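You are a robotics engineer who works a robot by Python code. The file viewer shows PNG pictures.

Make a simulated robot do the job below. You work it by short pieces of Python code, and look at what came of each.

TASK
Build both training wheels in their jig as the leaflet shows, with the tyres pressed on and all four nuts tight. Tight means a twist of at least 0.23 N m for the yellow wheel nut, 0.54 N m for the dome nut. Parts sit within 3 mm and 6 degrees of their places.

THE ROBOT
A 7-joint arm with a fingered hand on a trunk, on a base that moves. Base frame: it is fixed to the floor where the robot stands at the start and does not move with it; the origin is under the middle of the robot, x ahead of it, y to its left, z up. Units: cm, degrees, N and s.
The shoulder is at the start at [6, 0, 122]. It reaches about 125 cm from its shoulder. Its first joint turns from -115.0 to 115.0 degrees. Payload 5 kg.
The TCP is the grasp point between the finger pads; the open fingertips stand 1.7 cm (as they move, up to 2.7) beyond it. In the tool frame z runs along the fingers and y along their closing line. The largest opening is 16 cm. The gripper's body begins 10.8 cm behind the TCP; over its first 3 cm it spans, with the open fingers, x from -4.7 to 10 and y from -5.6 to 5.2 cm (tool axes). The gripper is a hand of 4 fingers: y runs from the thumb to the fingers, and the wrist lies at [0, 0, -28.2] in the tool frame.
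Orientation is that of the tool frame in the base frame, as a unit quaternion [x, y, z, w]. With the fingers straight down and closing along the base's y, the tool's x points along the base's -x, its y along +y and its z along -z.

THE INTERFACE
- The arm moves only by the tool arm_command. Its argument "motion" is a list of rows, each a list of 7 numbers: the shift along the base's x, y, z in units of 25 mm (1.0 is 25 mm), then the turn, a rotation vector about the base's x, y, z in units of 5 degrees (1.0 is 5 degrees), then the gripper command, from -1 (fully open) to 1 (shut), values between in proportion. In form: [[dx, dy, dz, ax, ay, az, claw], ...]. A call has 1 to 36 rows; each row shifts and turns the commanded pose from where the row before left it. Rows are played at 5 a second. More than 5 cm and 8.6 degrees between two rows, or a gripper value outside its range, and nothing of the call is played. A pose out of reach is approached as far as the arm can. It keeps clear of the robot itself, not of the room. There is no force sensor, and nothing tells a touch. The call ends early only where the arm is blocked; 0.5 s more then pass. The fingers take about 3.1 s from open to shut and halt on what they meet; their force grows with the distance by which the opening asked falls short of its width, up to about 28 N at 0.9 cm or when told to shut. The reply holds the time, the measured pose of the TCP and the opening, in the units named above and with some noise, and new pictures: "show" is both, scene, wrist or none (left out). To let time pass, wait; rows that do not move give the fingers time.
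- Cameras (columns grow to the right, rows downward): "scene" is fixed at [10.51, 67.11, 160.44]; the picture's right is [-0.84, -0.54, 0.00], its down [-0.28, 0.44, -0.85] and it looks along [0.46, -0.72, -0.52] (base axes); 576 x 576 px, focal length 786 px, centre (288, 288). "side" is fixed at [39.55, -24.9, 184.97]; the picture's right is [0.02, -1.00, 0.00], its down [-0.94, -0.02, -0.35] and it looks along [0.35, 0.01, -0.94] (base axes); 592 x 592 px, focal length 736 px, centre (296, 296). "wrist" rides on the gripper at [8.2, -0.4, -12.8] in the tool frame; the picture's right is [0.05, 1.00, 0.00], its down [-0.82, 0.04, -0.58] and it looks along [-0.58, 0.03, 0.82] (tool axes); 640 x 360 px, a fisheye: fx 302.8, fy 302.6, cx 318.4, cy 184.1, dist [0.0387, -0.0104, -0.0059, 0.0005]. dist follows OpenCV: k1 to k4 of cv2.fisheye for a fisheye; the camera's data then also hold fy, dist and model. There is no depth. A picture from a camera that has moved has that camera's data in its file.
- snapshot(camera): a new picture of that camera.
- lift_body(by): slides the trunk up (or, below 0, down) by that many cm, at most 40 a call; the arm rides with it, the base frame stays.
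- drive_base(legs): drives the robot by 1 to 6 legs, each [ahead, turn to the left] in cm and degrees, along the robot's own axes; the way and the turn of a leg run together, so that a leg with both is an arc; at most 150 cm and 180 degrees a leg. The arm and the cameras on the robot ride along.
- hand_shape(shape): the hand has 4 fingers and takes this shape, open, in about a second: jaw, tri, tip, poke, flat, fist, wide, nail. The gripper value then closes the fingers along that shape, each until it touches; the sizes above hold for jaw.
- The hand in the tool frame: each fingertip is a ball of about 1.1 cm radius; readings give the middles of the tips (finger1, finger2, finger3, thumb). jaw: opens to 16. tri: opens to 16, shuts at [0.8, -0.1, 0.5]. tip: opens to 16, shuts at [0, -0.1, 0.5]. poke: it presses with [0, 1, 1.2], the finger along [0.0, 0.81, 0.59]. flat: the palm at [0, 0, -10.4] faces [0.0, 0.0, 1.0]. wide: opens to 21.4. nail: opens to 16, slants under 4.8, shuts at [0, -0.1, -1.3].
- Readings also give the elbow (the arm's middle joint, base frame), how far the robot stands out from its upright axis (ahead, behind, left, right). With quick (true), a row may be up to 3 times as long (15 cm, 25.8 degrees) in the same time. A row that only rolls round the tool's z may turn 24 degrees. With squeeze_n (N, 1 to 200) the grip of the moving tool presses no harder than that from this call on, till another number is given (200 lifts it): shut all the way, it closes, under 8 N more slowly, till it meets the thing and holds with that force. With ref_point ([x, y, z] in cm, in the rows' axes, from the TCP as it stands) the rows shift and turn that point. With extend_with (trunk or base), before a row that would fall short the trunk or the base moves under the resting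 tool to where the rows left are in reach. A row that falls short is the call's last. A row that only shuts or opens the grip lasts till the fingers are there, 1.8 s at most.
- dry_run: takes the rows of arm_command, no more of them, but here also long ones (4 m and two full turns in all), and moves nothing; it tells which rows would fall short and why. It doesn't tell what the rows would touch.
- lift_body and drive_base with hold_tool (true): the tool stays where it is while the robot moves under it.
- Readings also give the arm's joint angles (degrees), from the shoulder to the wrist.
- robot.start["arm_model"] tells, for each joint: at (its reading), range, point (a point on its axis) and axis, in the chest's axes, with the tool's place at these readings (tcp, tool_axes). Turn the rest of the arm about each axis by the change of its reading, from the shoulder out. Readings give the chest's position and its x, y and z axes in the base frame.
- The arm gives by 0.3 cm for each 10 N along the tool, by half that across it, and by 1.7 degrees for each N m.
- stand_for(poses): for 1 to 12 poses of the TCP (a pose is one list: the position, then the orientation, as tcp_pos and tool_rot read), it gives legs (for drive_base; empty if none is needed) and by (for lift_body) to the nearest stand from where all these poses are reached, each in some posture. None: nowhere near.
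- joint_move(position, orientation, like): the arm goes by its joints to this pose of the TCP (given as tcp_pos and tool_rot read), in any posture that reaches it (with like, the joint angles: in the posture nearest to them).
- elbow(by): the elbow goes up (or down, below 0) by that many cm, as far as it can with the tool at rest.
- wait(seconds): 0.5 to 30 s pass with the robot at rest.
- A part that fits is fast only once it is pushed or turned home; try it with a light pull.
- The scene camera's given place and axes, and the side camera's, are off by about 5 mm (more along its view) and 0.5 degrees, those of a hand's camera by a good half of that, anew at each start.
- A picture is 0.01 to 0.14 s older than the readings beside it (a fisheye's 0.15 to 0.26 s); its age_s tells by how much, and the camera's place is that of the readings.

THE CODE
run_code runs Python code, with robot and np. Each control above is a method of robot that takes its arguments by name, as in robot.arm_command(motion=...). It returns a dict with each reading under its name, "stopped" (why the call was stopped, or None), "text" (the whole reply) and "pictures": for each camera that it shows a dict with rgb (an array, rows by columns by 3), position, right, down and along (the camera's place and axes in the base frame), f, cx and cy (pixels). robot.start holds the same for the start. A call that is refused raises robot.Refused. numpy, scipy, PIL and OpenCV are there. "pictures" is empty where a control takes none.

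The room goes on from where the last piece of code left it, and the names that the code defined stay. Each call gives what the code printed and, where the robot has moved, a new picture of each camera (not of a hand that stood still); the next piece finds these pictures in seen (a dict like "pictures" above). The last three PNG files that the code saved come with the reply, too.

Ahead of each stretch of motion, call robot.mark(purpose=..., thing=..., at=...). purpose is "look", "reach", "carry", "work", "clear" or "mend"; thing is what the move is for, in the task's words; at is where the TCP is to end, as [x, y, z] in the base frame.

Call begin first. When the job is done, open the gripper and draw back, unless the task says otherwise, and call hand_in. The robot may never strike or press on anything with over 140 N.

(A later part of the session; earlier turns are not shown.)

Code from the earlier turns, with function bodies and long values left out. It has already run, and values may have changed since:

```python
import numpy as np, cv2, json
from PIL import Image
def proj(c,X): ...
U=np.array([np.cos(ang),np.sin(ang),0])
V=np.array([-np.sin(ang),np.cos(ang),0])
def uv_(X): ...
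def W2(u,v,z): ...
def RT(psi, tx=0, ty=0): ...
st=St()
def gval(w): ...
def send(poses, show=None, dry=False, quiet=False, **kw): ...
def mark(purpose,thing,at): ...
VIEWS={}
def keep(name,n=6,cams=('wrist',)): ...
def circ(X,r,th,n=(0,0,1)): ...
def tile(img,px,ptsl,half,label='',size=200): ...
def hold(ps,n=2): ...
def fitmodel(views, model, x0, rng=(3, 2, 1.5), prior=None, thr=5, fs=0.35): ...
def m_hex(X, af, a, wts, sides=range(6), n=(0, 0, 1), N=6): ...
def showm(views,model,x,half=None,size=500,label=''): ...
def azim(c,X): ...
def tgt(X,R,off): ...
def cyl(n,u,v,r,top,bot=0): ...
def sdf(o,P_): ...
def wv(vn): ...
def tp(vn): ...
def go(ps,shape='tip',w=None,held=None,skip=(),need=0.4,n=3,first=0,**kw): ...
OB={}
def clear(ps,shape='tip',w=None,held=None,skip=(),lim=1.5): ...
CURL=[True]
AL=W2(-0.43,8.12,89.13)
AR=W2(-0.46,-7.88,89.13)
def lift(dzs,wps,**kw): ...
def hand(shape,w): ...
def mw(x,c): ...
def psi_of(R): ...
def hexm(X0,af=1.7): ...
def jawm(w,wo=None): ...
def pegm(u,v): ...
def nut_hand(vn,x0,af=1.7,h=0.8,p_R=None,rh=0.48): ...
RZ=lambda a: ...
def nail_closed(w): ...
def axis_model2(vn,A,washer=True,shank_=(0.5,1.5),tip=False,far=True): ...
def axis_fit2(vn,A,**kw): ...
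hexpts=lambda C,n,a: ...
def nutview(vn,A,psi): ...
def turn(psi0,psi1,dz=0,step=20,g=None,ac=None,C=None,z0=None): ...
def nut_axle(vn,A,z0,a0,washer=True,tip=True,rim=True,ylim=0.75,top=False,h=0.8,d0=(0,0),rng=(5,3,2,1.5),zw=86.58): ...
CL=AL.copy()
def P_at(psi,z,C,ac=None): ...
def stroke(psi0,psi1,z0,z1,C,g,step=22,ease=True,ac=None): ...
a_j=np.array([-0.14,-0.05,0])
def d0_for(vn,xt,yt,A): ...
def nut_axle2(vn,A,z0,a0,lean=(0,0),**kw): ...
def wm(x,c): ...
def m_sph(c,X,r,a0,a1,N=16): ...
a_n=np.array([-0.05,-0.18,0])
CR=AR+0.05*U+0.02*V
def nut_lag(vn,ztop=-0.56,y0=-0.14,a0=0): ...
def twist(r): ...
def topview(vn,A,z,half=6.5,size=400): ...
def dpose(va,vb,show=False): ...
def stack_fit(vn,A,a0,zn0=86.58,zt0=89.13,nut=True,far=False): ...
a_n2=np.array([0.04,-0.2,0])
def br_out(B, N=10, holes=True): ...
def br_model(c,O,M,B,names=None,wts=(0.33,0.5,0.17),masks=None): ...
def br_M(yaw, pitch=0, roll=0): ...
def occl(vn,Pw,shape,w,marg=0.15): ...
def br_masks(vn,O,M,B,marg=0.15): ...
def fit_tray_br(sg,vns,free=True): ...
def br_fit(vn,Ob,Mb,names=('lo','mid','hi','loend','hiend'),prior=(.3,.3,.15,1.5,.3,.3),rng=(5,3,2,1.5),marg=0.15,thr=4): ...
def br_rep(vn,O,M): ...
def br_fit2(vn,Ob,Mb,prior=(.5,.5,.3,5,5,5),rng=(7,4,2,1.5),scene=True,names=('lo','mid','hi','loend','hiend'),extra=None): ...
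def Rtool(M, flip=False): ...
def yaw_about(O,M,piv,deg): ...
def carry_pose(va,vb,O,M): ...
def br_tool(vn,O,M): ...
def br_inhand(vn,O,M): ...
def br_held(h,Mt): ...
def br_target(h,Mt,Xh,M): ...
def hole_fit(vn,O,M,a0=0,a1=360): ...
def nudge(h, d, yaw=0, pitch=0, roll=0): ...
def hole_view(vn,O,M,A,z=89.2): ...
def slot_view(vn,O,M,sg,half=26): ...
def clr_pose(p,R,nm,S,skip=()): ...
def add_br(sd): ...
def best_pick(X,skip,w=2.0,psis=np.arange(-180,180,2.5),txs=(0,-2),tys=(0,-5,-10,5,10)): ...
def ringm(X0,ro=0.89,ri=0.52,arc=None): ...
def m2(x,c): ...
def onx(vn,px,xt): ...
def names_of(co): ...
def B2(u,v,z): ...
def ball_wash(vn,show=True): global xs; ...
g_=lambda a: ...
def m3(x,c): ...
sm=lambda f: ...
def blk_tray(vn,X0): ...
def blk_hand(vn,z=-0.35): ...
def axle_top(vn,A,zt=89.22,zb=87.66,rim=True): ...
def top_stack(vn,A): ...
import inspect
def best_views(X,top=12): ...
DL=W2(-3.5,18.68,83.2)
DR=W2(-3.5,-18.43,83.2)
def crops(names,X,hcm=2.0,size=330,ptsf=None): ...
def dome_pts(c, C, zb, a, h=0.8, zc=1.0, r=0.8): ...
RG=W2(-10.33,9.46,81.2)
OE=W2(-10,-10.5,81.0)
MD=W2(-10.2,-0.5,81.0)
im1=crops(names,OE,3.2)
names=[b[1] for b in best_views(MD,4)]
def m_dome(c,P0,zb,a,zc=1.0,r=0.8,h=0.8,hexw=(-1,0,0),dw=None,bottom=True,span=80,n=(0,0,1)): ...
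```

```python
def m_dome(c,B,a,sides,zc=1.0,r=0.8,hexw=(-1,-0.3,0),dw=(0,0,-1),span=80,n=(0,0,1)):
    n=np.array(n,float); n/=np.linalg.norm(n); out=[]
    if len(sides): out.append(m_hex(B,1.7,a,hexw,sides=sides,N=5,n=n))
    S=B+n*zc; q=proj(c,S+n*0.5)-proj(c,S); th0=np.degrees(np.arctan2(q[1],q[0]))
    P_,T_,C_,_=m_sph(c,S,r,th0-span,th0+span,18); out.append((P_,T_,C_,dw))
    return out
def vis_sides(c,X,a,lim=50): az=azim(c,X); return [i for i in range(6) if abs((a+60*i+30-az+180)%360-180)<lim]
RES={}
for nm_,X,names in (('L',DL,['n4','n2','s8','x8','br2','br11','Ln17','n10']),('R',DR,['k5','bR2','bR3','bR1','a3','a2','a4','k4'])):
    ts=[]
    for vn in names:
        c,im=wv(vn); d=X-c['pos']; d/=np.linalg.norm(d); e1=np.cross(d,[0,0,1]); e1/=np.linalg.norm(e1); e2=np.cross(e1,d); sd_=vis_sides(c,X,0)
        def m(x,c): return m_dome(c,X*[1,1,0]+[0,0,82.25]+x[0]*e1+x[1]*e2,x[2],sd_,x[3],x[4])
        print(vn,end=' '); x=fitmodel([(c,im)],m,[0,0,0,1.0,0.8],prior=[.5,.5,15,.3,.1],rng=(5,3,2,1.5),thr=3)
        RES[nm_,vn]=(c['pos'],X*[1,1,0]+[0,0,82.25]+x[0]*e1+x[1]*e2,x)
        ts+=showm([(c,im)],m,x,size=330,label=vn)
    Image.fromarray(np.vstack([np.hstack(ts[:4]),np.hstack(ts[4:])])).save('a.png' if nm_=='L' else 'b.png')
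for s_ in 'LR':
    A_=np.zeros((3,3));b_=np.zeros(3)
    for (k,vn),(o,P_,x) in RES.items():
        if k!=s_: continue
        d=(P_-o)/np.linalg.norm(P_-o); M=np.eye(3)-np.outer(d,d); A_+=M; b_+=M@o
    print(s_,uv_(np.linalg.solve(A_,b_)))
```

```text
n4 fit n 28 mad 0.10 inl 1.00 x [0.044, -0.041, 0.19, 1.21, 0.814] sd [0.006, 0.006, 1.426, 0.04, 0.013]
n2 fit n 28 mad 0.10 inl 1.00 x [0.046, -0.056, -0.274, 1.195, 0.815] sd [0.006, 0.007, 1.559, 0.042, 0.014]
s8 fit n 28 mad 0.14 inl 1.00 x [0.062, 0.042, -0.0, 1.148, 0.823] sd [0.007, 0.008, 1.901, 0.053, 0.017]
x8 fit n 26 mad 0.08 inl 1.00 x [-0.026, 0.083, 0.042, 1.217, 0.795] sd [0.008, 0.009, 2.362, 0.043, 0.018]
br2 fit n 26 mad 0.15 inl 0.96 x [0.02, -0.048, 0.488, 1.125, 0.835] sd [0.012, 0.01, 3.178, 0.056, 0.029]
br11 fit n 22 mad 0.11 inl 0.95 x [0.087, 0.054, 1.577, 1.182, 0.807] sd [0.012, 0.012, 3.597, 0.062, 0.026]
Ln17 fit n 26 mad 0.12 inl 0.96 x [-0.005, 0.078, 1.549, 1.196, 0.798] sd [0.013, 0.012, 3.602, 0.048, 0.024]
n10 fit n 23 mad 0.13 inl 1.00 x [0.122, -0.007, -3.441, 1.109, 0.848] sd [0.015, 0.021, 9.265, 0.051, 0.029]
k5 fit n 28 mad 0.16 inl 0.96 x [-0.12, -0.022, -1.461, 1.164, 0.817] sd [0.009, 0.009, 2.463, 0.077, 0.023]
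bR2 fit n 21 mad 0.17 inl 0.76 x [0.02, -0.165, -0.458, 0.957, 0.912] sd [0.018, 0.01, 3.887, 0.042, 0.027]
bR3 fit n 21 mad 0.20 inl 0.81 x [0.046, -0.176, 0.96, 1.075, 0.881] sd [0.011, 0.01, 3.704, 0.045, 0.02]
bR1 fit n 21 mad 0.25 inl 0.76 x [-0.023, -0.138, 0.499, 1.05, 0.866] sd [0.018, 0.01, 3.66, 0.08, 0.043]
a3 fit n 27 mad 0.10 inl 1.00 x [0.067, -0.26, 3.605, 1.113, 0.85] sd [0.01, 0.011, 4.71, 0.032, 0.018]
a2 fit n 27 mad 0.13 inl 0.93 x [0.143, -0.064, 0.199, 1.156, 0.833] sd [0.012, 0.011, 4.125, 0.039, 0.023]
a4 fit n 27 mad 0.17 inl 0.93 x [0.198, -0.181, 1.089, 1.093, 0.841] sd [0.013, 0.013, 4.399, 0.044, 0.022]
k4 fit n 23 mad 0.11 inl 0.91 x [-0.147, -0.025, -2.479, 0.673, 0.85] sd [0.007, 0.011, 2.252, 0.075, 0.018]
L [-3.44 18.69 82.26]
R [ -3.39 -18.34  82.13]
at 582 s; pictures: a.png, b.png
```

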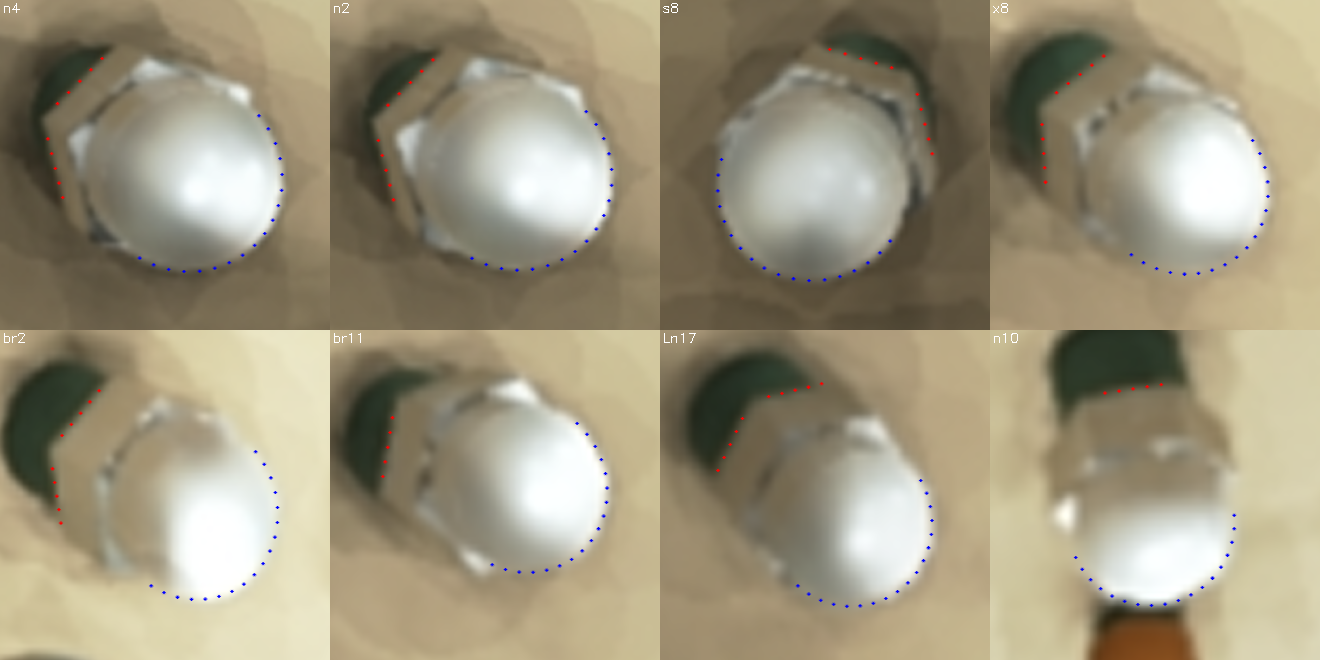

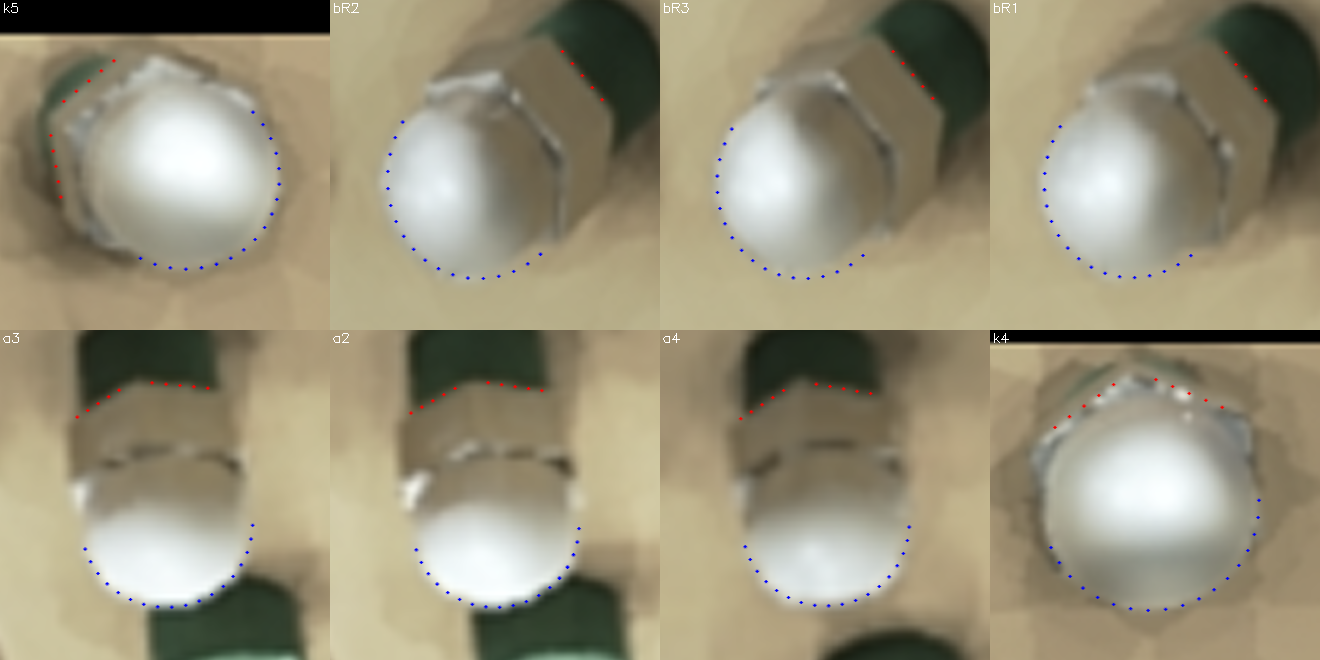

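```python
DL=W2(-3.44,18.69,82.22); DR=W2(-3.42,-18.37,82.2)
for k in ['asmL','asmR','axleL','axleR','BLoL','BM0L','BHiL','postL','pinL','brPinL','nutL','nutR','hubL','cupL','pegAL','pegBL','pegCL','pegDL','spegL','spegpinL','wpegL']: print(k,OB[k])
nm,S=hand('jaw',3.0)
for X,s_ in ((DL,'L'),(DR,'R')):
    for psi in range(-360,0,60):
        res=[]
        for tx,ty in ((0,0),):
            R=RT(psi,tx,ty); p=tgt(X+[0,0,0.65],R,np.array([0.05,-0.1,0.55]))
            res.append(clr_pose(p,R,nm,S,skip=('dome'+s_,)))
        print(s_,psi,res)
nm,S=hand('jaw',3.0)
for A,s_ in ((AL,'L'),(AR,'R')):
    w_=[]
    for psi in range(-360,0,10):
        R=RT(psi); p=tgt(A*[1,1,0]+[0,0,88.85],R,np.array([0.05,-0.1,0.55]))
        w_.append((clr_pose(p,R,nm,S,skip=('axle'+s_,'BLo'+s_)),psi))
    print(s_,sorted(w_)[:4])
for vn in ['a6','a7','a8','a9','a10','a11','a12','a13','a14','a15','a16','a18','a19','a21','a22']:
    d=VIEWS[vn]; print(vn,d['r']['shape'],d['r']['width'],d['r']['fingertips'],round(psi_of(d['R'])),uv_(d['cmd']))
```

```text
asmL ('c', array([-0.44,  8.13, 86.  ]), 6.25, np.float64(83.3))
asmR ('c', array([-0.45, -7.87, 86.  ]), 6.25, np.float64(83.3))
axleL ('c', array([-0.43,  8.12, 89.25]), 0.5, 0.0)
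axleR ('c', array([-0.46, -7.88, 89.25]), 0.5, 0.0)
BLoL ('b', array([-1.95,  6.62, 87.3 ]), array([ 4.1 ,  9.62, 87.7 ]))
BM0L ('b', array([ 3.95,  6.62, 87.3 ]), array([ 4.55,  9.62, 88.25]))
BHiL ('b', array([ 8.05,  6.62, 91.35]), array([13.85,  9.62, 91.8 ]))
postL ('c', array([10.65,  8.12, 91.6 ]), 1.05, np.float64(0.0))
pinL ('c', array([10.65,  8.12, 92.3 ]), 0.45, np.float64(0.0))
brPinL ('c', array([ 9.26, 29.2 , 87.1 ]), 0.42, 0.0)
nutL ('c', array([-0.43,  8.12, 87.4 ]), 1.09, 0.0)
nutR ('c', array([-0.46, -7.88, 87.4 ]), 1.09, 0.0)
hubL ('c', array([-0.45,  8.12, 86.4 ]), 1.32, np.float64(0.0))
cupL ('c', array([ 2.53, 24.25, 81.42]), 1.54, np.float64(0.0))
pegAL ('c', array([-9.5 , 18.62, 82.3 ]), 1.05, 0.0)
pegBL ('c', array([-9.5 , 24.23, 82.3 ]), 0.75, 0.0)
pegCL ('c', array([-9.5 , 29.77, 82.3 ]), 1.05, 0.0)
pegDL ('c', array([-3.5 , 29.77, 82.3 ]), 0.87, 0.0)
spegL ('c', array([-3.46, 24.23, 81.55]), 0.56, 0.0)
spegpinL ('c', array([-3.46, 24.23, 82.75]), 0.38, 0.0)
wpegL ('c', array([20.08, 24.14, 82.2 ]), 1.2, 0.0)
L -360 [(-0.72, 'thumb', 'asmL')]
L -300 [(0.26, 'f13', 'spegpinL')]
L -240 [(0.32, 'f13', 'asmL')]
L -180 [(-1.12, 'f13', 'asmL')]
L -120 [(-1.59, 'f13', 'asmL')]
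L -60 [(0.38, 'f13', 'spegpinL')]
R -360 [(-1.17, 'f13', 'asmR')]
R -300 [(0.15, 'f13', 'asmR')]
R -240 [(0.41, 'f13', 'spegpinR')]
R -180 [(-0.75, 'thumb', 'asmR')]
R -120 [(0.35, 'f13', 'spegpinR')]
R -60 [(-1.57, 'f13', 'asmR')]
L [((-0.45, 'f13', 'BM0L'), -40), ((-0.43, 'f13', 'BM0L'), -50), ((-0.41, 'f13', 'BM0L'), -140), ((-0.41, 'f13', 'BM0L'), -30)]
R [((-0.44, 'f13', 'BM0R'), -40), ((-0.41, 'f13', 'BM0R'), -50), ((-0.39, 'f13', 'BM0R'), -140), ((-0.39, 'f13', 'BM0R'), -30)]
a6 nail 0.79 [[2.91, 10.02, 0.17], [-0.04, 1.55, -1.01], [-2.99, 9.95, 0.19], [0.04, -1.8, -1.34]] -178 [-0.21 -7.9  89.58]
a7 nail 0.79 [[2.91, 10.02, 0.17], [-0.04, 1.55, -1.01], [-2.99, 9.95, 0.19], [0.04, -1.8, -1.34]] -178 [-0.23 -7.9  88.83]
a8 jaw 15.93 [[3.0, 9.19, 0.58], [-0.03, 8.87, 0.73], [-2.99, 9.17, 0.65], [-0.01, -8.75, 0.63]] -178 [-0.32 -7.93 88.5 ]
a9 jaw 1.26 [[3.01, 1.39, 0.5], [-0.02, 1.75, 0.55], [-2.98, 1.32, 0.62], [-0.03, -1.99, 0.42]] 22 [-0.61 -7.89 88.02]
a10 jaw 1.2 [[3.0, 1.69, 0.66], [-0.04, 1.76, 0.7], [-2.92, 1.49, 0.57], [0.02, -1.99, 0.35]] 50 [-0.59 -7.96 87.93]
a11 jaw 1.13 [[3.04, 1.51, 0.63], [0.06, 1.57, 0.62], [-3.08, 1.62, 0.57], [-0.02, -1.83, 0.45]] -126 [-0.34 -7.8  87.9 ]
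a12 jaw 3.3 [[3.04, 2.73, 0.66], [-0.01, 2.72, 0.56], [-3.05, 2.77, 0.56], [-0.04, -2.9, 0.42]] -126 [-0.22 -7.63 87.9 ]
a13 nail 2.4 [[3.06, 12.41, -1.5], [-0.02, 2.18, -1.25], [-3.01, 12.47, -1.51], [-0.01, -2.48, -1.39]] -165 [-0.32 -8.02 86.9 ]
a14 nail 0.79 [[3.04, 9.65, 0.47], [-0.06, 1.39, -1.15], [-2.94, 9.49, 0.33], [-0.01, -1.91, -1.45]] -262 [-0.58 -7.93 86.88]
a15 nail 0.74 [[2.96, 10.33, 0.07], [-0.06, 1.39, -1.1], [-2.91, 10.37, 0.08], [0.01, -1.95, -1.39]] -222 [-0.49 -8.03 86.86]
a16 nail 0.51 [[2.97, 9.7, 0.27], [-0.06, 1.39, -1.1], [-2.97, 10.78, -0.25], [-0.04, -1.82, -1.29]] -222 [-0.49 -8.03 86.86]
a18 nail 2.45 [[3.04, 12.32, -1.37], [-0.01, 2.31, -1.2], [-2.94, 11.97, -0.95], [0.01, -2.54, -1.37]] 66 [-0.59 -7.83 86.86]
a19 nail 1.12 [[2.92, 11.74, -0.73], [-0.01, 1.34, -1.31], [-3.04, 11.52, -0.65], [0.01, -1.99, -1.4]] -167 [-0.32 -8.02 86.58]
a21 nail 2.49 [[3.02, 12.48, -1.52], [-0.02, 2.3, -1.23], [-2.99, 12.33, -1.41], [-0.05, -2.63, -1.4]] 52 [-0.58 -7.79 86.58]
a22 nail 0.74 [[2.98, 11.99, -1.15], [-0.02, 1.36, -1.13], [-2.97, 11.86, -0.97], [-0.01, -1.94, -1.3]] -126 [-0.23 -7.93 86.6 ]
at 582 s; pictures: none, as the robot has not moved
```

```python
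_sdf0=globals().get('_sdf0',sdf)
def sdf(o,P_):
    if o[0]=='s':   # sloped slab: v centre
        q=P_-np.array([6.1,o[1],89.68]); s_=(q[:,0]+q[:,2])*0.7071; n_=(q[:,2]-q[:,0])*0.7071
        d=np.stack([np.abs(s_)-2.88,np.maximum(n_,-0.3-n_),np.abs(q[:,1])-1.5],1)
        return np.linalg.norm(np.maximum(d,0),axis=1)+np.minimum(d.max(1),0)
    return _sdf0(o,P_)
for s_,v_ in (('L',8.12),('R',-7.88)):
    for i in range(8): OB.pop('BM%d%s'%(i,s_),None)
    OB['BS'+s_]=('s',v_)
    b=OB['BLo'+s_]; OB['BLo'+s_]=('b',b[1],np.array([b[2][0],b[2][1],87.66]))
CURL[0]=False
a_d=np.array([0.05,-0.1,0.0])
def PJ(X,psi,z,a=None):
    R=RT(psi); p=X-R.apply(a_d if a is None else a); p[2]=z; return p,R
pA,RA=PJ(DL,-195,92.6)
pg,Rg=PJ(DL,-60,82.22+1.46)
mark('reach','left dome nut',pg)
ps=lift([0.6,1.6],[(st.p+[0,0,3.6],st.R),(pA,RA)],v=3.0)
go(ps,'nail',2.0,skip=('axleL','BLoL','nutL'),n=0)
r=robot.hand_shape(shape='jaw'); st.last=r; st.g=-1
# roll, close and sink together
N=16; ps=[]
for i in range(1,N+1):
    f=i/N; psi=-195+135*sm(min(1,f*N/13)); z=92.6-(92.6-86.3)*sm(max(0,(f*N-7)/9))
    ps.append(PJ(DL,psi,z)+(gval(max(3.0,16-1.05*i)),))
print(clear(ps,'jaw',None)[:5])
lag=[(p,R,gval(max(3.0,16-1.0*(i-1)))) for i,(p,R,g) in enumerate(ps)]
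print(clear(lag,'jaw',None)[:5]); print(send(ps,dry=True)[:200])
PS_=ps
```

```text
8 rows []
t 583.9 stop None bench [-3.57 18.7  92.61] err [-0.07  0.09  0.01] rerr [0.11 0.15 0.02] w 2.0 q [-27.9, 30.2, -20.9, 135.4, 33.6, 19.0, 71.9] elbow [-20.26  26.65 163.14]
[((1.15, 'thumb', 15), 'domeL')]
[((1.15, 'thumb', 15), 'domeL')]
every row is in reach
fingertips at the last pose, as now bent (base frame): [[70.2, 1.6, 85.7], [71.6, -1.1, 85.5], [74.1, -2.9, 85.7], [58.2, -12.3, 85.8]]
at 585 s; pictures: scene, wrist, side
```

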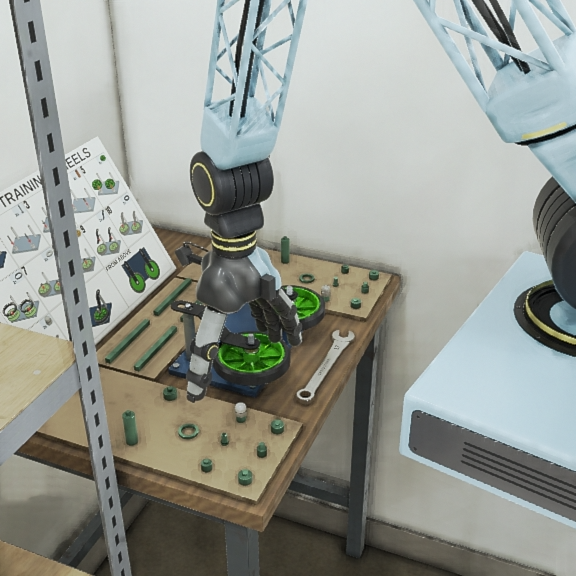

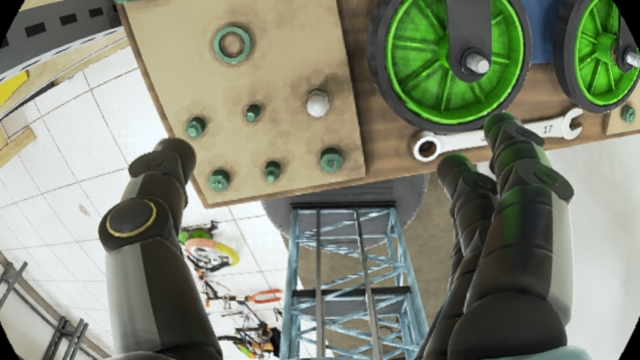

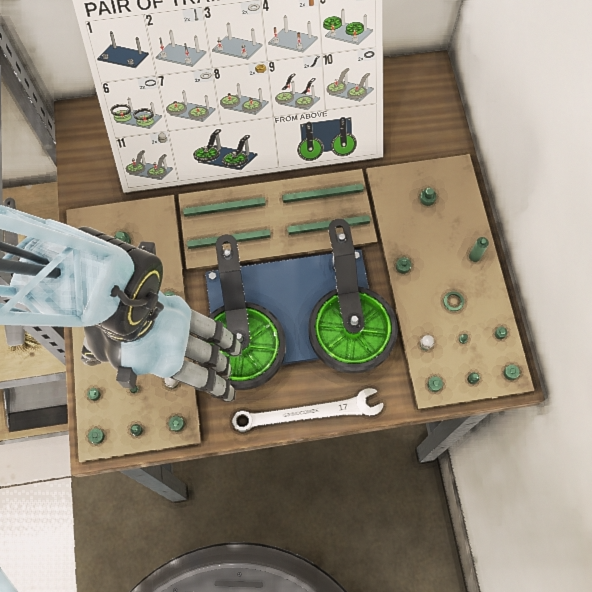

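```python
keep('d0',6,('wrist','side'))
send(hold(PS_,2),show='wrist',quick=True)
keep('d1',6)
def dome_fit(vn,B0,a0=0,zfix=True,sides=None,hexw=(-1,-0.3,0),dw=(0,0,-1),span=80):
    c,im=wv(vn); sd_=vis_sides(c,B0,a0) if sides is None else sides
    def m(x,c): return m_dome(c,B0+x[0]*U+x[1]*V+[0,0,x[2]],x[3],sd_,1.18,0.815,hexw=hexw,dw=dw,span=span)
    x=fitmodel([(c,im)],m,[0,0,0,a0],prior=[.5,.5,0.01 if zfix else 0.5,15],rng=(5,3,2,1.5),thr=3)
    B=B0+x[0]*U+x[1]*V+[0,0,x[2]]; p,R=tp(vn); print('bench',uv_(B),'a %.1f'%x[3],'tool',R.inv().apply(B-p))
    return B,x[3],showm([(c,im)],m,x,size=500,label=vn)[0]
B,a,t=dome_fit('d1',DL); print(st.last['fingertips'])
Image.fromarray(t).save('a.png')
```

```text
t 588.6 stop None bench [-3.36 18.55 86.24] err [-0.01 -0.15 -0.06] rerr [-0.02  0.1   0.36] w 2.92 q [-4.9, 37.0, 5.0, 134.2, -18.2, 9.5, -14.2] elbow [-14.73  16.78 159.33]
fit n 27 mad 0.17 inl 0.93 x [-0.067, -0.007, -0.0, 0.952] sd [0.012, 0.011, 0.013, 3.36]
bench [-3.51 18.68 82.22] a 1.0 tool [ 0.18 -0.06  4.02]
[[3.0, 2.59, 0.7], [-0.03, 2.49, 0.58], [-2.97, 2.45, 0.51], [0.01, -2.63, 0.41]]
at 589 s; pictures: scene, wrist, side, a.png
```

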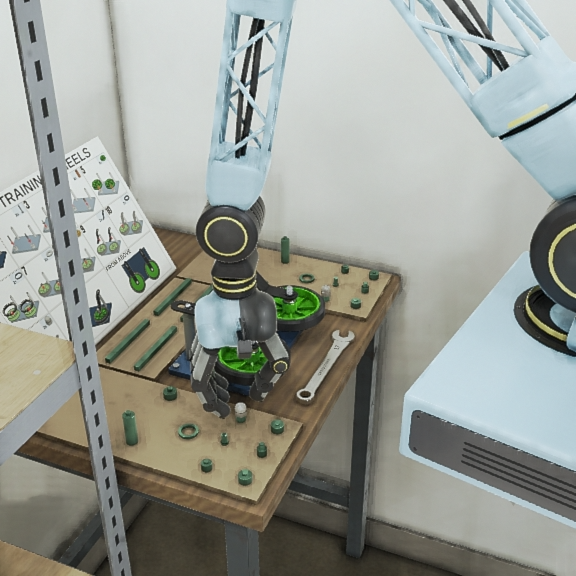

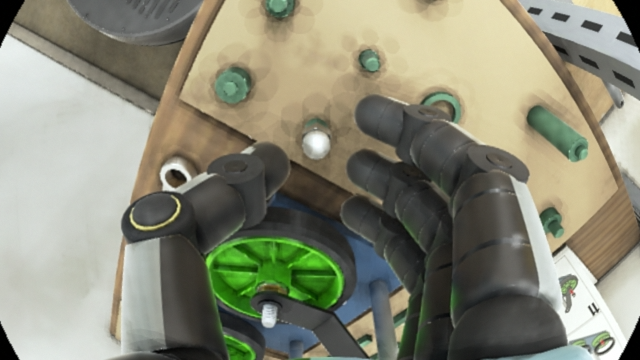

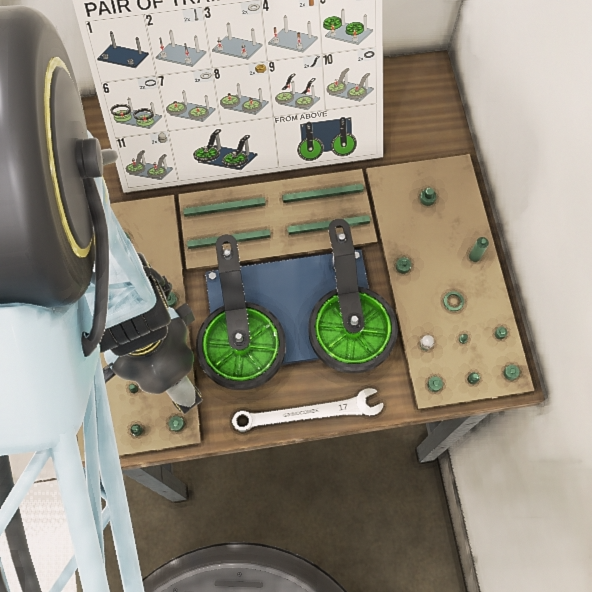

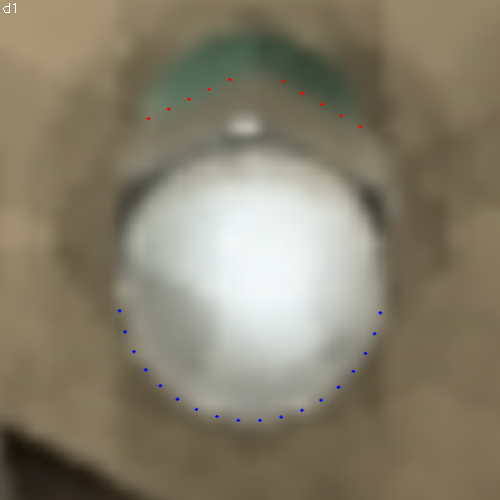

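```python
def ball_fit(vn,which):
    c,im=wv(vn); p,R=tp(vn); ft=np.array(VIEWS[vn]['r']['fingertips'][which]); a0,a1=((-130,30) if which==3 else (150,290))
    def m(x,c):
        P_,T_,C_,_=m_sph(c,p+R.apply([x[0],x[1],ft[2]]),x[2],a0,a1,20); return [(P_,T_,C_,(.4,.4,.2))]
    x=fitmodel([(c,im)],m,[0.05,ft[1],1.1],prior=[.4,.4,.15],rng=(5,3,2),thr=3)
    return showm([(c,im)],m,x,half=35,size=400)[0]
ts=[ball_fit('d1',3),ball_fit('d1',1)]
ts+=[ball_fit('a12',3),ball_fit('a12',1)]
Image.fromarray(np.vstack([np.hstack(ts[:2]),np.hstack(ts[2:])])).save('a.png')
c,im=wv('d1'); Image.fromarray(tile(g_(im),(320,160),[],110,'',900)).save('b.png')
```

```text
fit n 19 mad 0.17 inl 0.79 x [0.154, -2.683, 1.212] sd [0.023, 0.022, 0.02]
fit n 20 mad 0.16 inl 0.95 x [0.145, 2.582, 1.019] sd [0.021, 0.027, 0.023]
fit n 18 mad 0.18 inl 0.94 x [0.066, -2.924, 1.253] sd [0.025, 0.029, 0.025]
fit n 20 mad 0.22 inl 0.80 x [0.141, 2.776, 1.025] sd [0.027, 0.028, 0.024]
at 589 s; pictures: a.png, b.png
```

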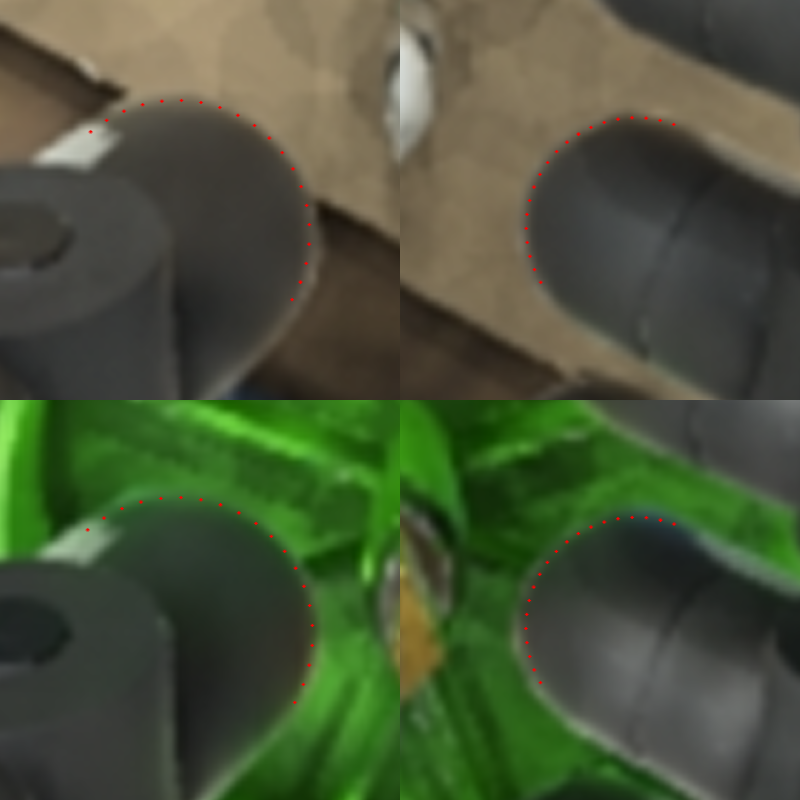

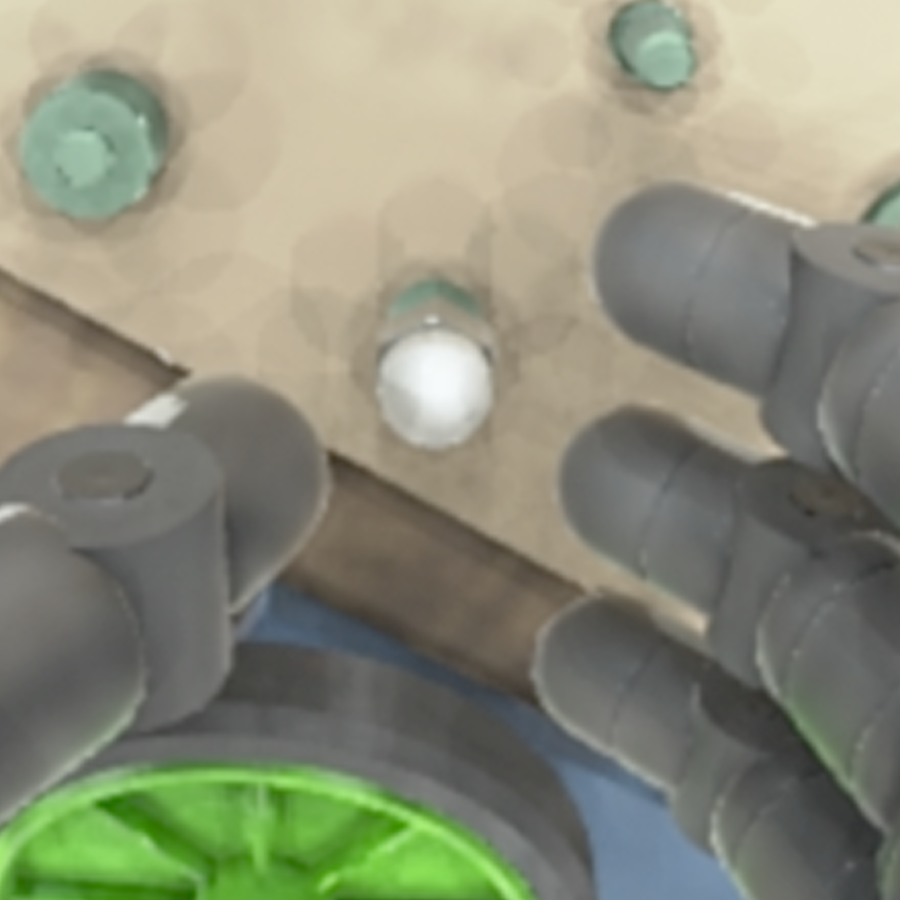

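```python
a_d=np.array([0.12,0.0,0.0])
p,R=tp('d1'); e=(B-p)-R.apply([a_d[0],a_d[1],1.35]); print(e)
p1=st.p+e; 
ps=[(st.p+e*[1,1,f],st.R,st.g) for f in (0.25,0.6,0.88,1.0)]
go(ps,'jaw',3.0,skip=('domeL',),need=0.2,n=2)
keep('d2',6); B2_,a,t=dome_fit('d2',DL)
Image.fromarray(t).save('a.png')
```

```text
[-0.09  0.01 -2.67]
4 rows [((0.34, 'f13', 3), 'spegpinL'), ((0.83, 'f13', 3), 'spegL'), ((1.15, 'f13', 3), 'trayL')]
t 589.9 stop None bench [-3.41 18.71 83.66] err [ 0.   -0.01  0.04] rerr [-0.09  0.16  0.33] w 2.98 q [-6.5, 40.5, 3.2, 133.6, -18.5, 6.4, -13.6] elbow [-12.46  17.14 157.26]
fit n 28 mad 0.17 inl 0.93 x [0.059, 0.04, 0.001, -1.185] sd [0.01, 0.012, 0.013, 2.438]
bench [-3.38 18.73 82.22] a -1.2 tool [0.   0.04 1.44]
at 590 s; pictures: scene, wrist, side, a.png
```

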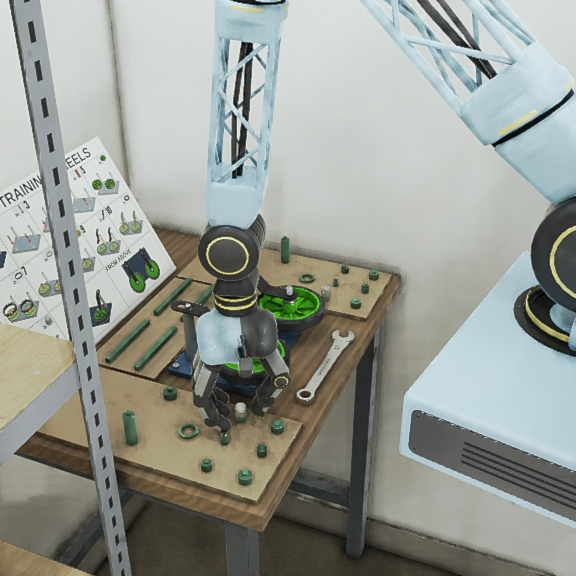

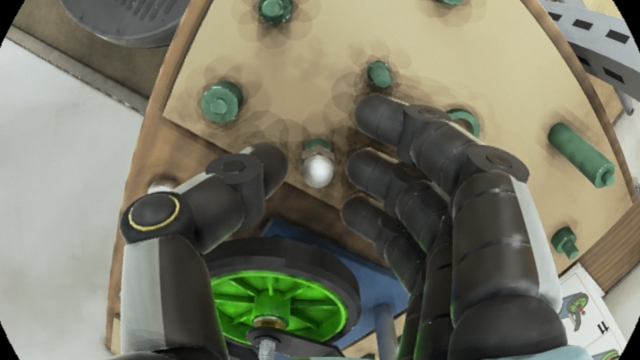

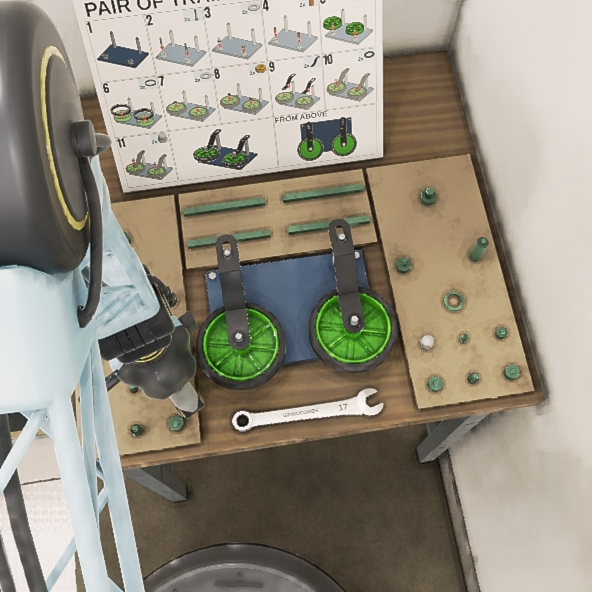

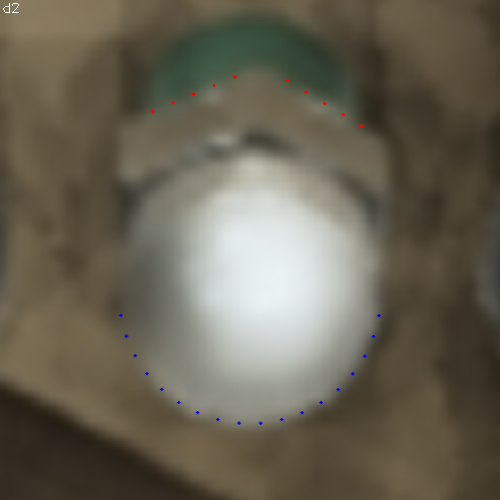

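```python
p1=st.p+st.R.apply([-0.06,0.02,0.04])
send([(p1,st.R,gval(2.2))]+[(p1,st.R,1.0)]*2,show='wrist',squeeze_n=15)
keep('d3',6); B3_,a,t=dome_fit('d3',DL,span=55); print(st.last['fingertips'],st.last['width'])
c,im=wv('d3'); Image.fromarray(np.hstack([t,tile(g_(im),(320,165),[],70,'',500)])).save('a.png')
```

```text
t 592.0 stop None bench [-3.28 18.62 83.53] err [ 0.09 -0.04 -0.05] rerr [-0.1   0.06  0.46] w 0.9 q [-6.4, 40.5, 3.2, 133.6, -18.6, 6.4, -13.7] elbow [-12.46  17.51 157.11]
fit n 27 mad 0.16 inl 1.00 x [0.138, 0.122, -0.001, 0.812] sd [0.011, 0.011, 0.013, 2.91]
bench [-3.3  18.81 82.22] a 0.8 tool [0.18 0.08 1.32]
[[3.05, 0.87, 0.57], [0.02, 1.89, 0.65], [-3.01, 1.07, 0.59], [0.05, -1.98, 0.39]] 0.9
at 592 s; pictures: scene, wrist, side, a.png
```

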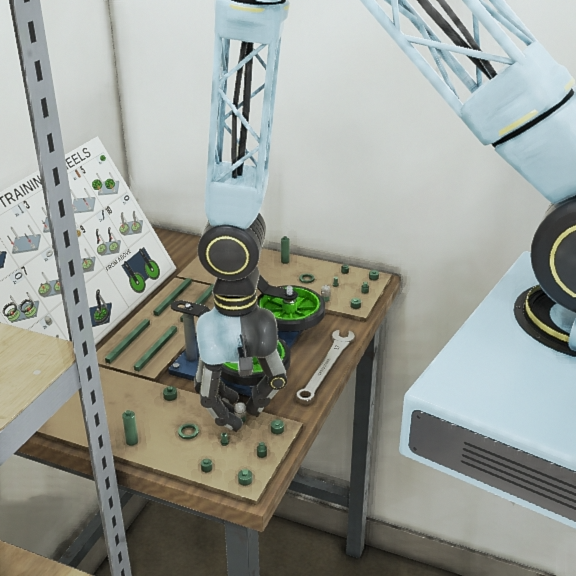

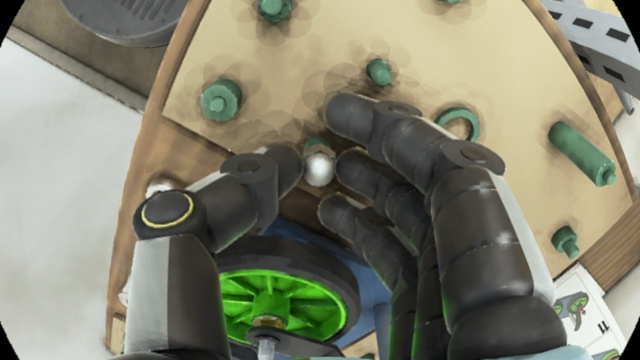

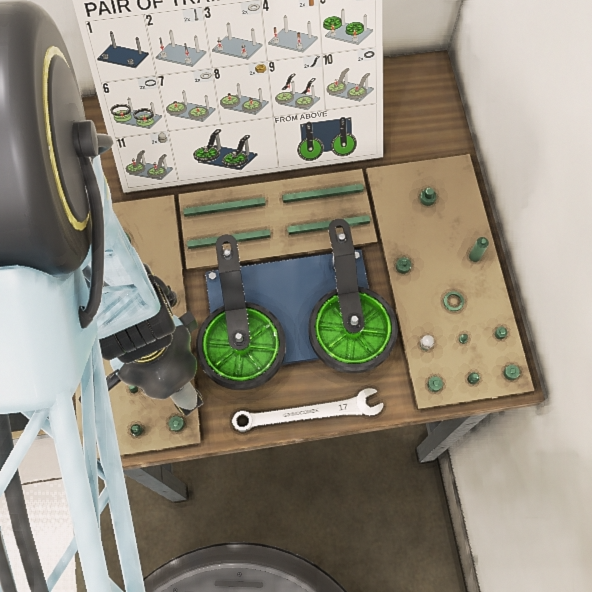

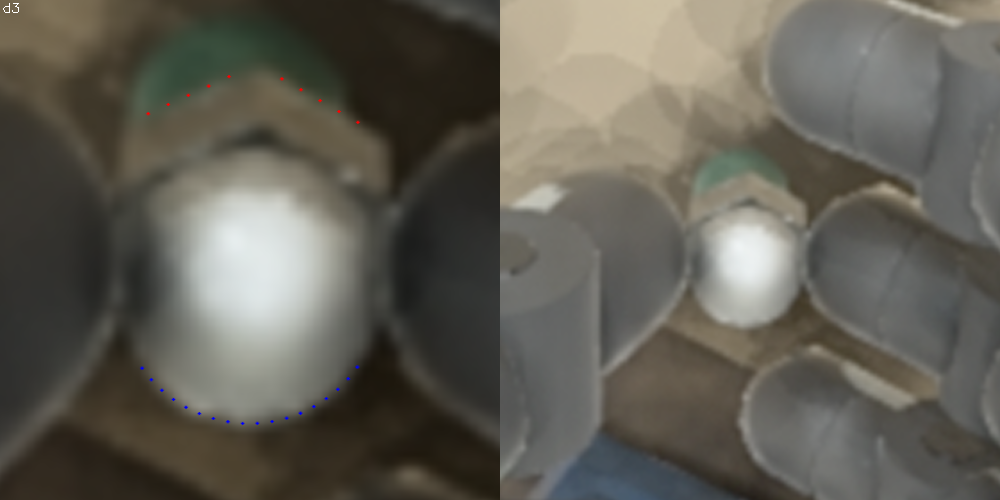

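```python
a_d=np.array([0.15,0.08,0.0])
A0=W2(-0.38,8.08,0)
pe,Re=PJ(A0,120,91.5)
mark('carry','left dome nut',PJ(A0,120,89.65)[0])
p0=st.p.copy(); X0=p0+st.R.apply(a_d)
ps=[(p0+[0,0,dz],st.R,1.0) for dz in (0.4,1.2,2.4,4.0)]
N=11
for i in range(1,N+1):
    f=i/N; z=np.interp(i,[0,1,2,3,4,8,N],[87.6,89.3,90.7,91.6,92.0,92.0,91.5])
    X=X0+(A0-X0)*sm((i-0.5)/(N-1.5)); psi=-60+180*np.interp(i,[0,1,2,9,10,11],[0,0.04,0.13,0.9,0.975,1])
    ps.append(PJ(X,psi,z)+(1.0,))
held=np.array([[0.15,0.08,0.6,0.98]])
go(ps,'jaw',1.7,held=held,skip=('domeL',),need=0.3,n=2,quick=True)
OB.pop('domeL',None); cyl('dpegL',-3.45,18.69,0.75,83.1)
keep('d4',6); print(st.last['fingertips'],st.last['width'])
c,im=wv('d4'); Image.fromarray(tile(g_(im),(320,160),[],55,'',900)).save('a.png')
```

```text
15 rows [((0.57, 'f13', 0), 'spegpinL'), ((0.67, 'held', 14), 'axleL'), ((1.01, 'f13', 0), 'spegL'), ((1.21, 'f13', 0), 'trayL')]
t 595.7 stop None bench [-0.43  8.29 91.45] err [-0.05  0.03 -0.05] rerr [ 0.1  -0.16  0.25] w 0.38 q [44.7, 45.0, 50.0, 129.4, -64.8, 36.8, -166.0] elbow [-24.16  -9.04 155.31]
[[2.97, 0.02, 0.33], [0.02, 2.03, 0.7], [-2.95, 0.25, 0.38], [-0.08, -1.44, 0.33]] 0.38
at 596 s; pictures: scene, wrist, side, a.png
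```

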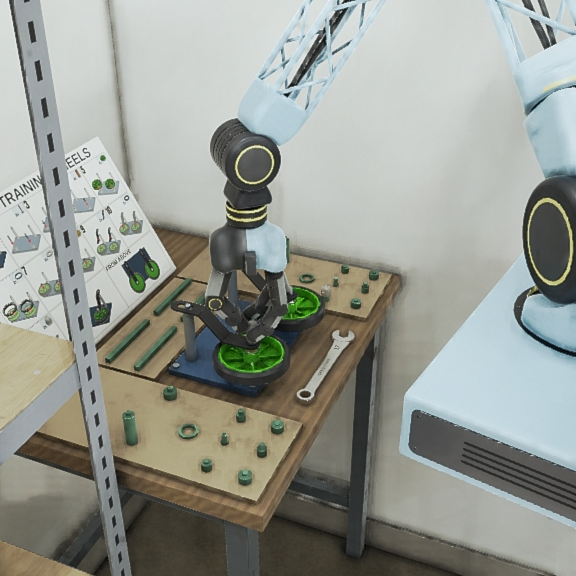

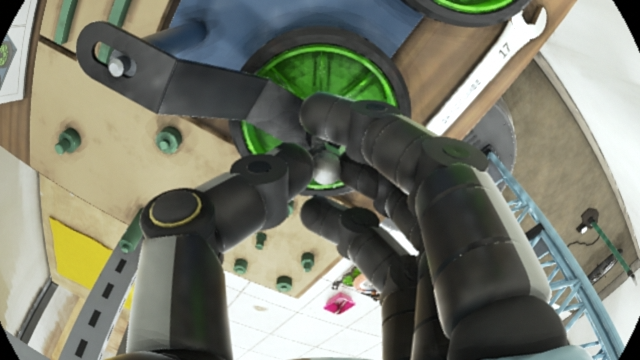

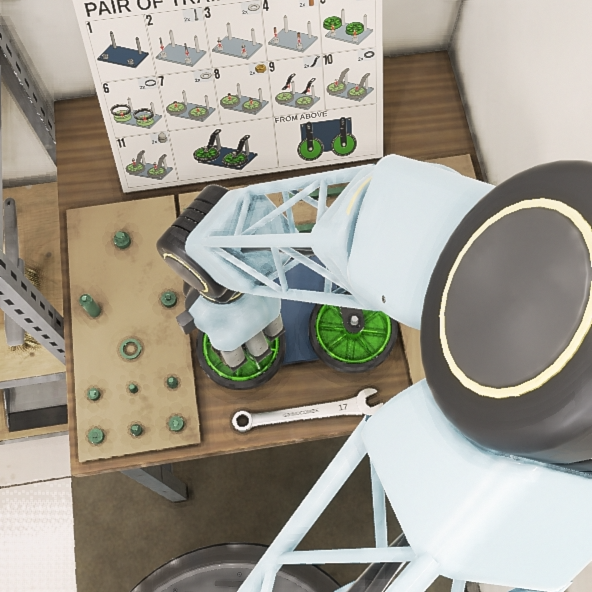

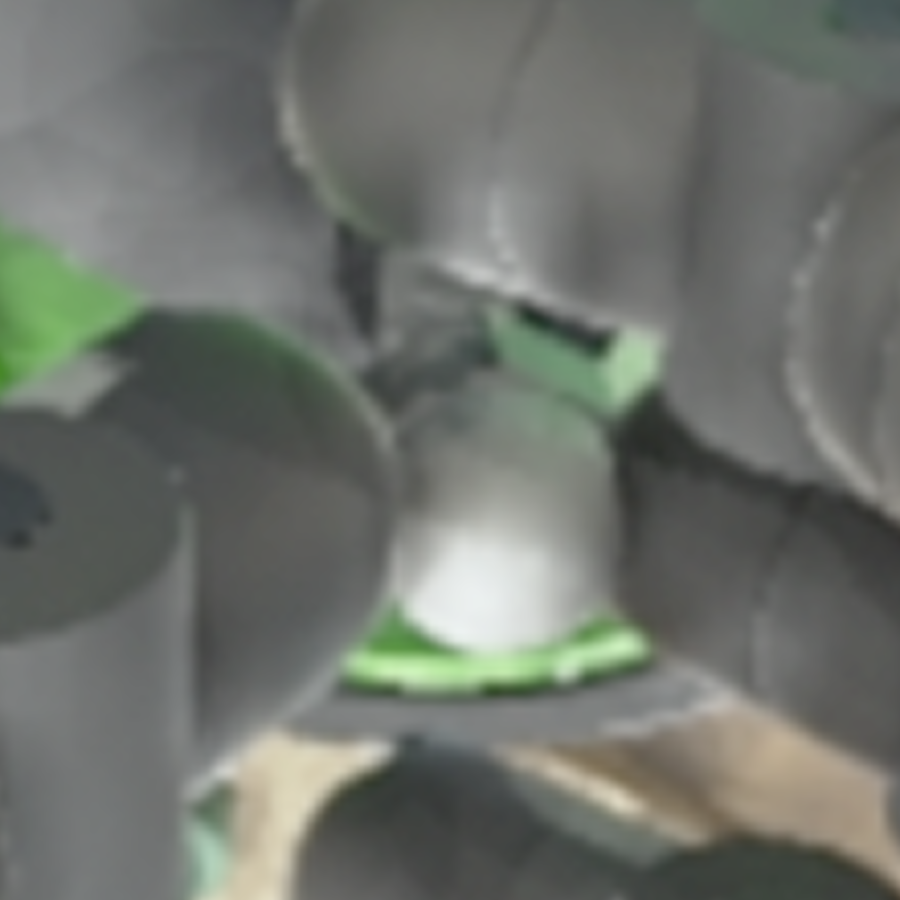

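```python
c,im=wv('d4')
im2=seen['wrist']['rgb']
t1=tile(im,(326,160),[],32,'d4',640); t2=tile(im2,(326,160),[],32,'now',640)
Image.fromarray(np.hstack([g_(t1),g_(t2)])).save('a.png')
sc=seen['scene']['rgb']; Image.fromarray(tile(g_(sc),(250,338),[],30,'scene',700)).save('b.png')
```

```text
at 596 s; pictures: a.png, b.png
```

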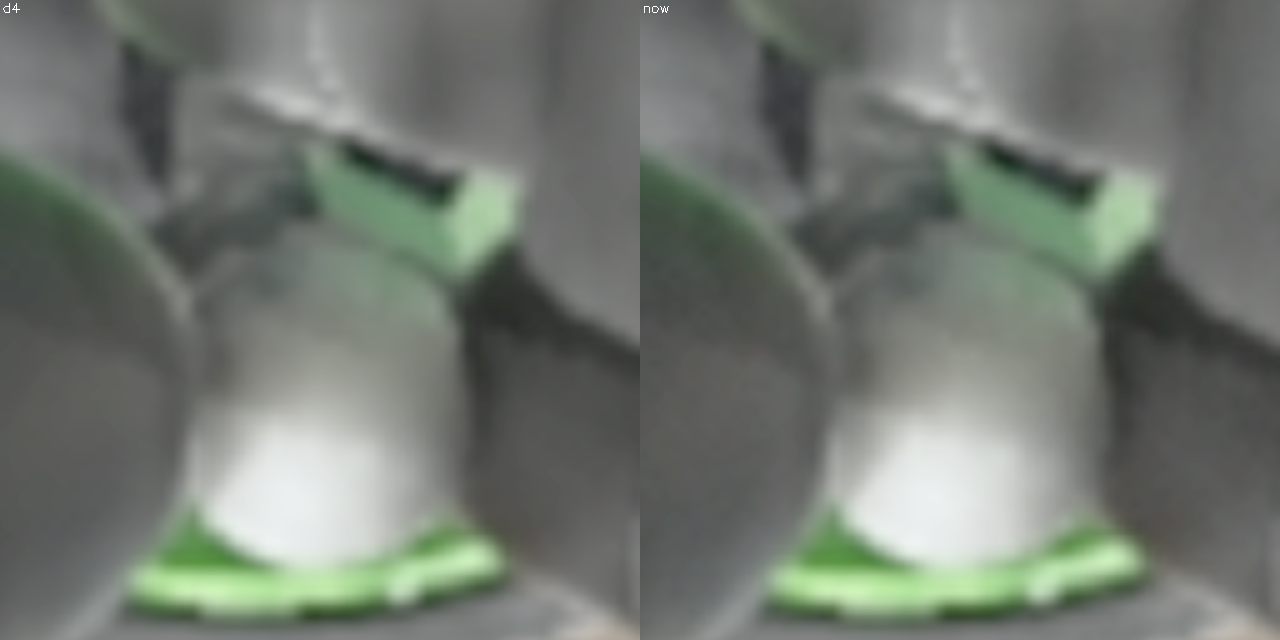

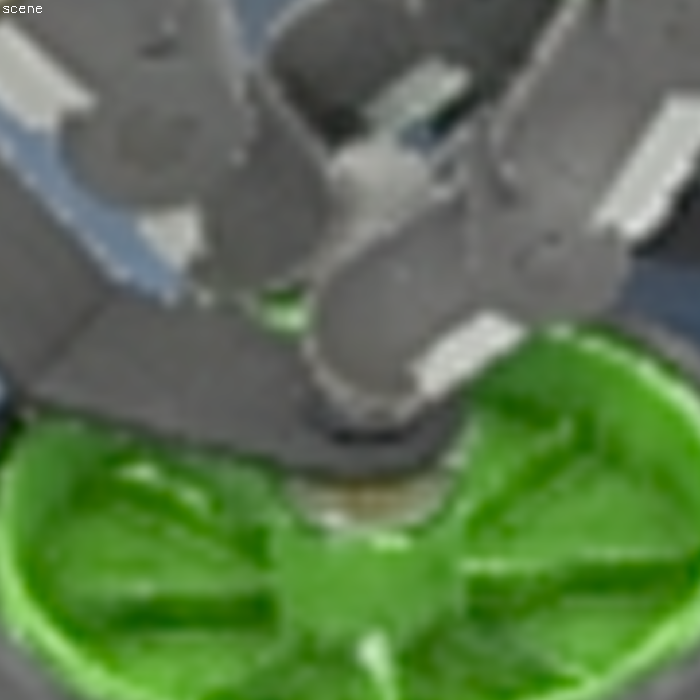

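```python
def dome_draw(vn,Bt,at,nt=(0,0,-1),half=36,cen=(324,162),size=640,zc=1.18):
    c,im=wv(vn); p,R=tp(vn); B=p+R.apply(Bt); n=R.apply(np.array(nt,float)/np.linalg.norm(nt))
    e1=R.apply([1,0,0]); e1=e1-n*(e1@n); e1/=np.linalg.norm(e1); e2=np.cross(n,e1)
    cr=lambda z,r,a:B+n*z+r*(np.cos(a)[...,None]*e1+np.sin(a)[...,None]*e2)
    hx=lambda z:np.vstack([np.linspace(*cr(z,0.9815,np.radians(np.array([at+60*i,at+60*i+60]))),5) for i in (-2,-1,0,1)])
    return tile(g_(im),cen,[proj(c,hx(0)),proj(c,hx(0.8)),proj(c,m_sph(c,B+n*zc,0.815,0,360,30)[0])],half,vn,size)
Image.fromarray(np.hstack([dome_draw('d3',[0.18,0.08,1.32],0),dome_draw('d4',[0.18,0.08,1.32],0)])).save('a.png')
Image.fromarray(np.hstack([tile(g_(wv('d3')[1]),(324,162),[],60,'',640),tile(g_(wv('d4')[1]),(324,162),[],60,'',640)])).save('b.png')
```

```text
at 596 s; pictures: a.png, b.png
```

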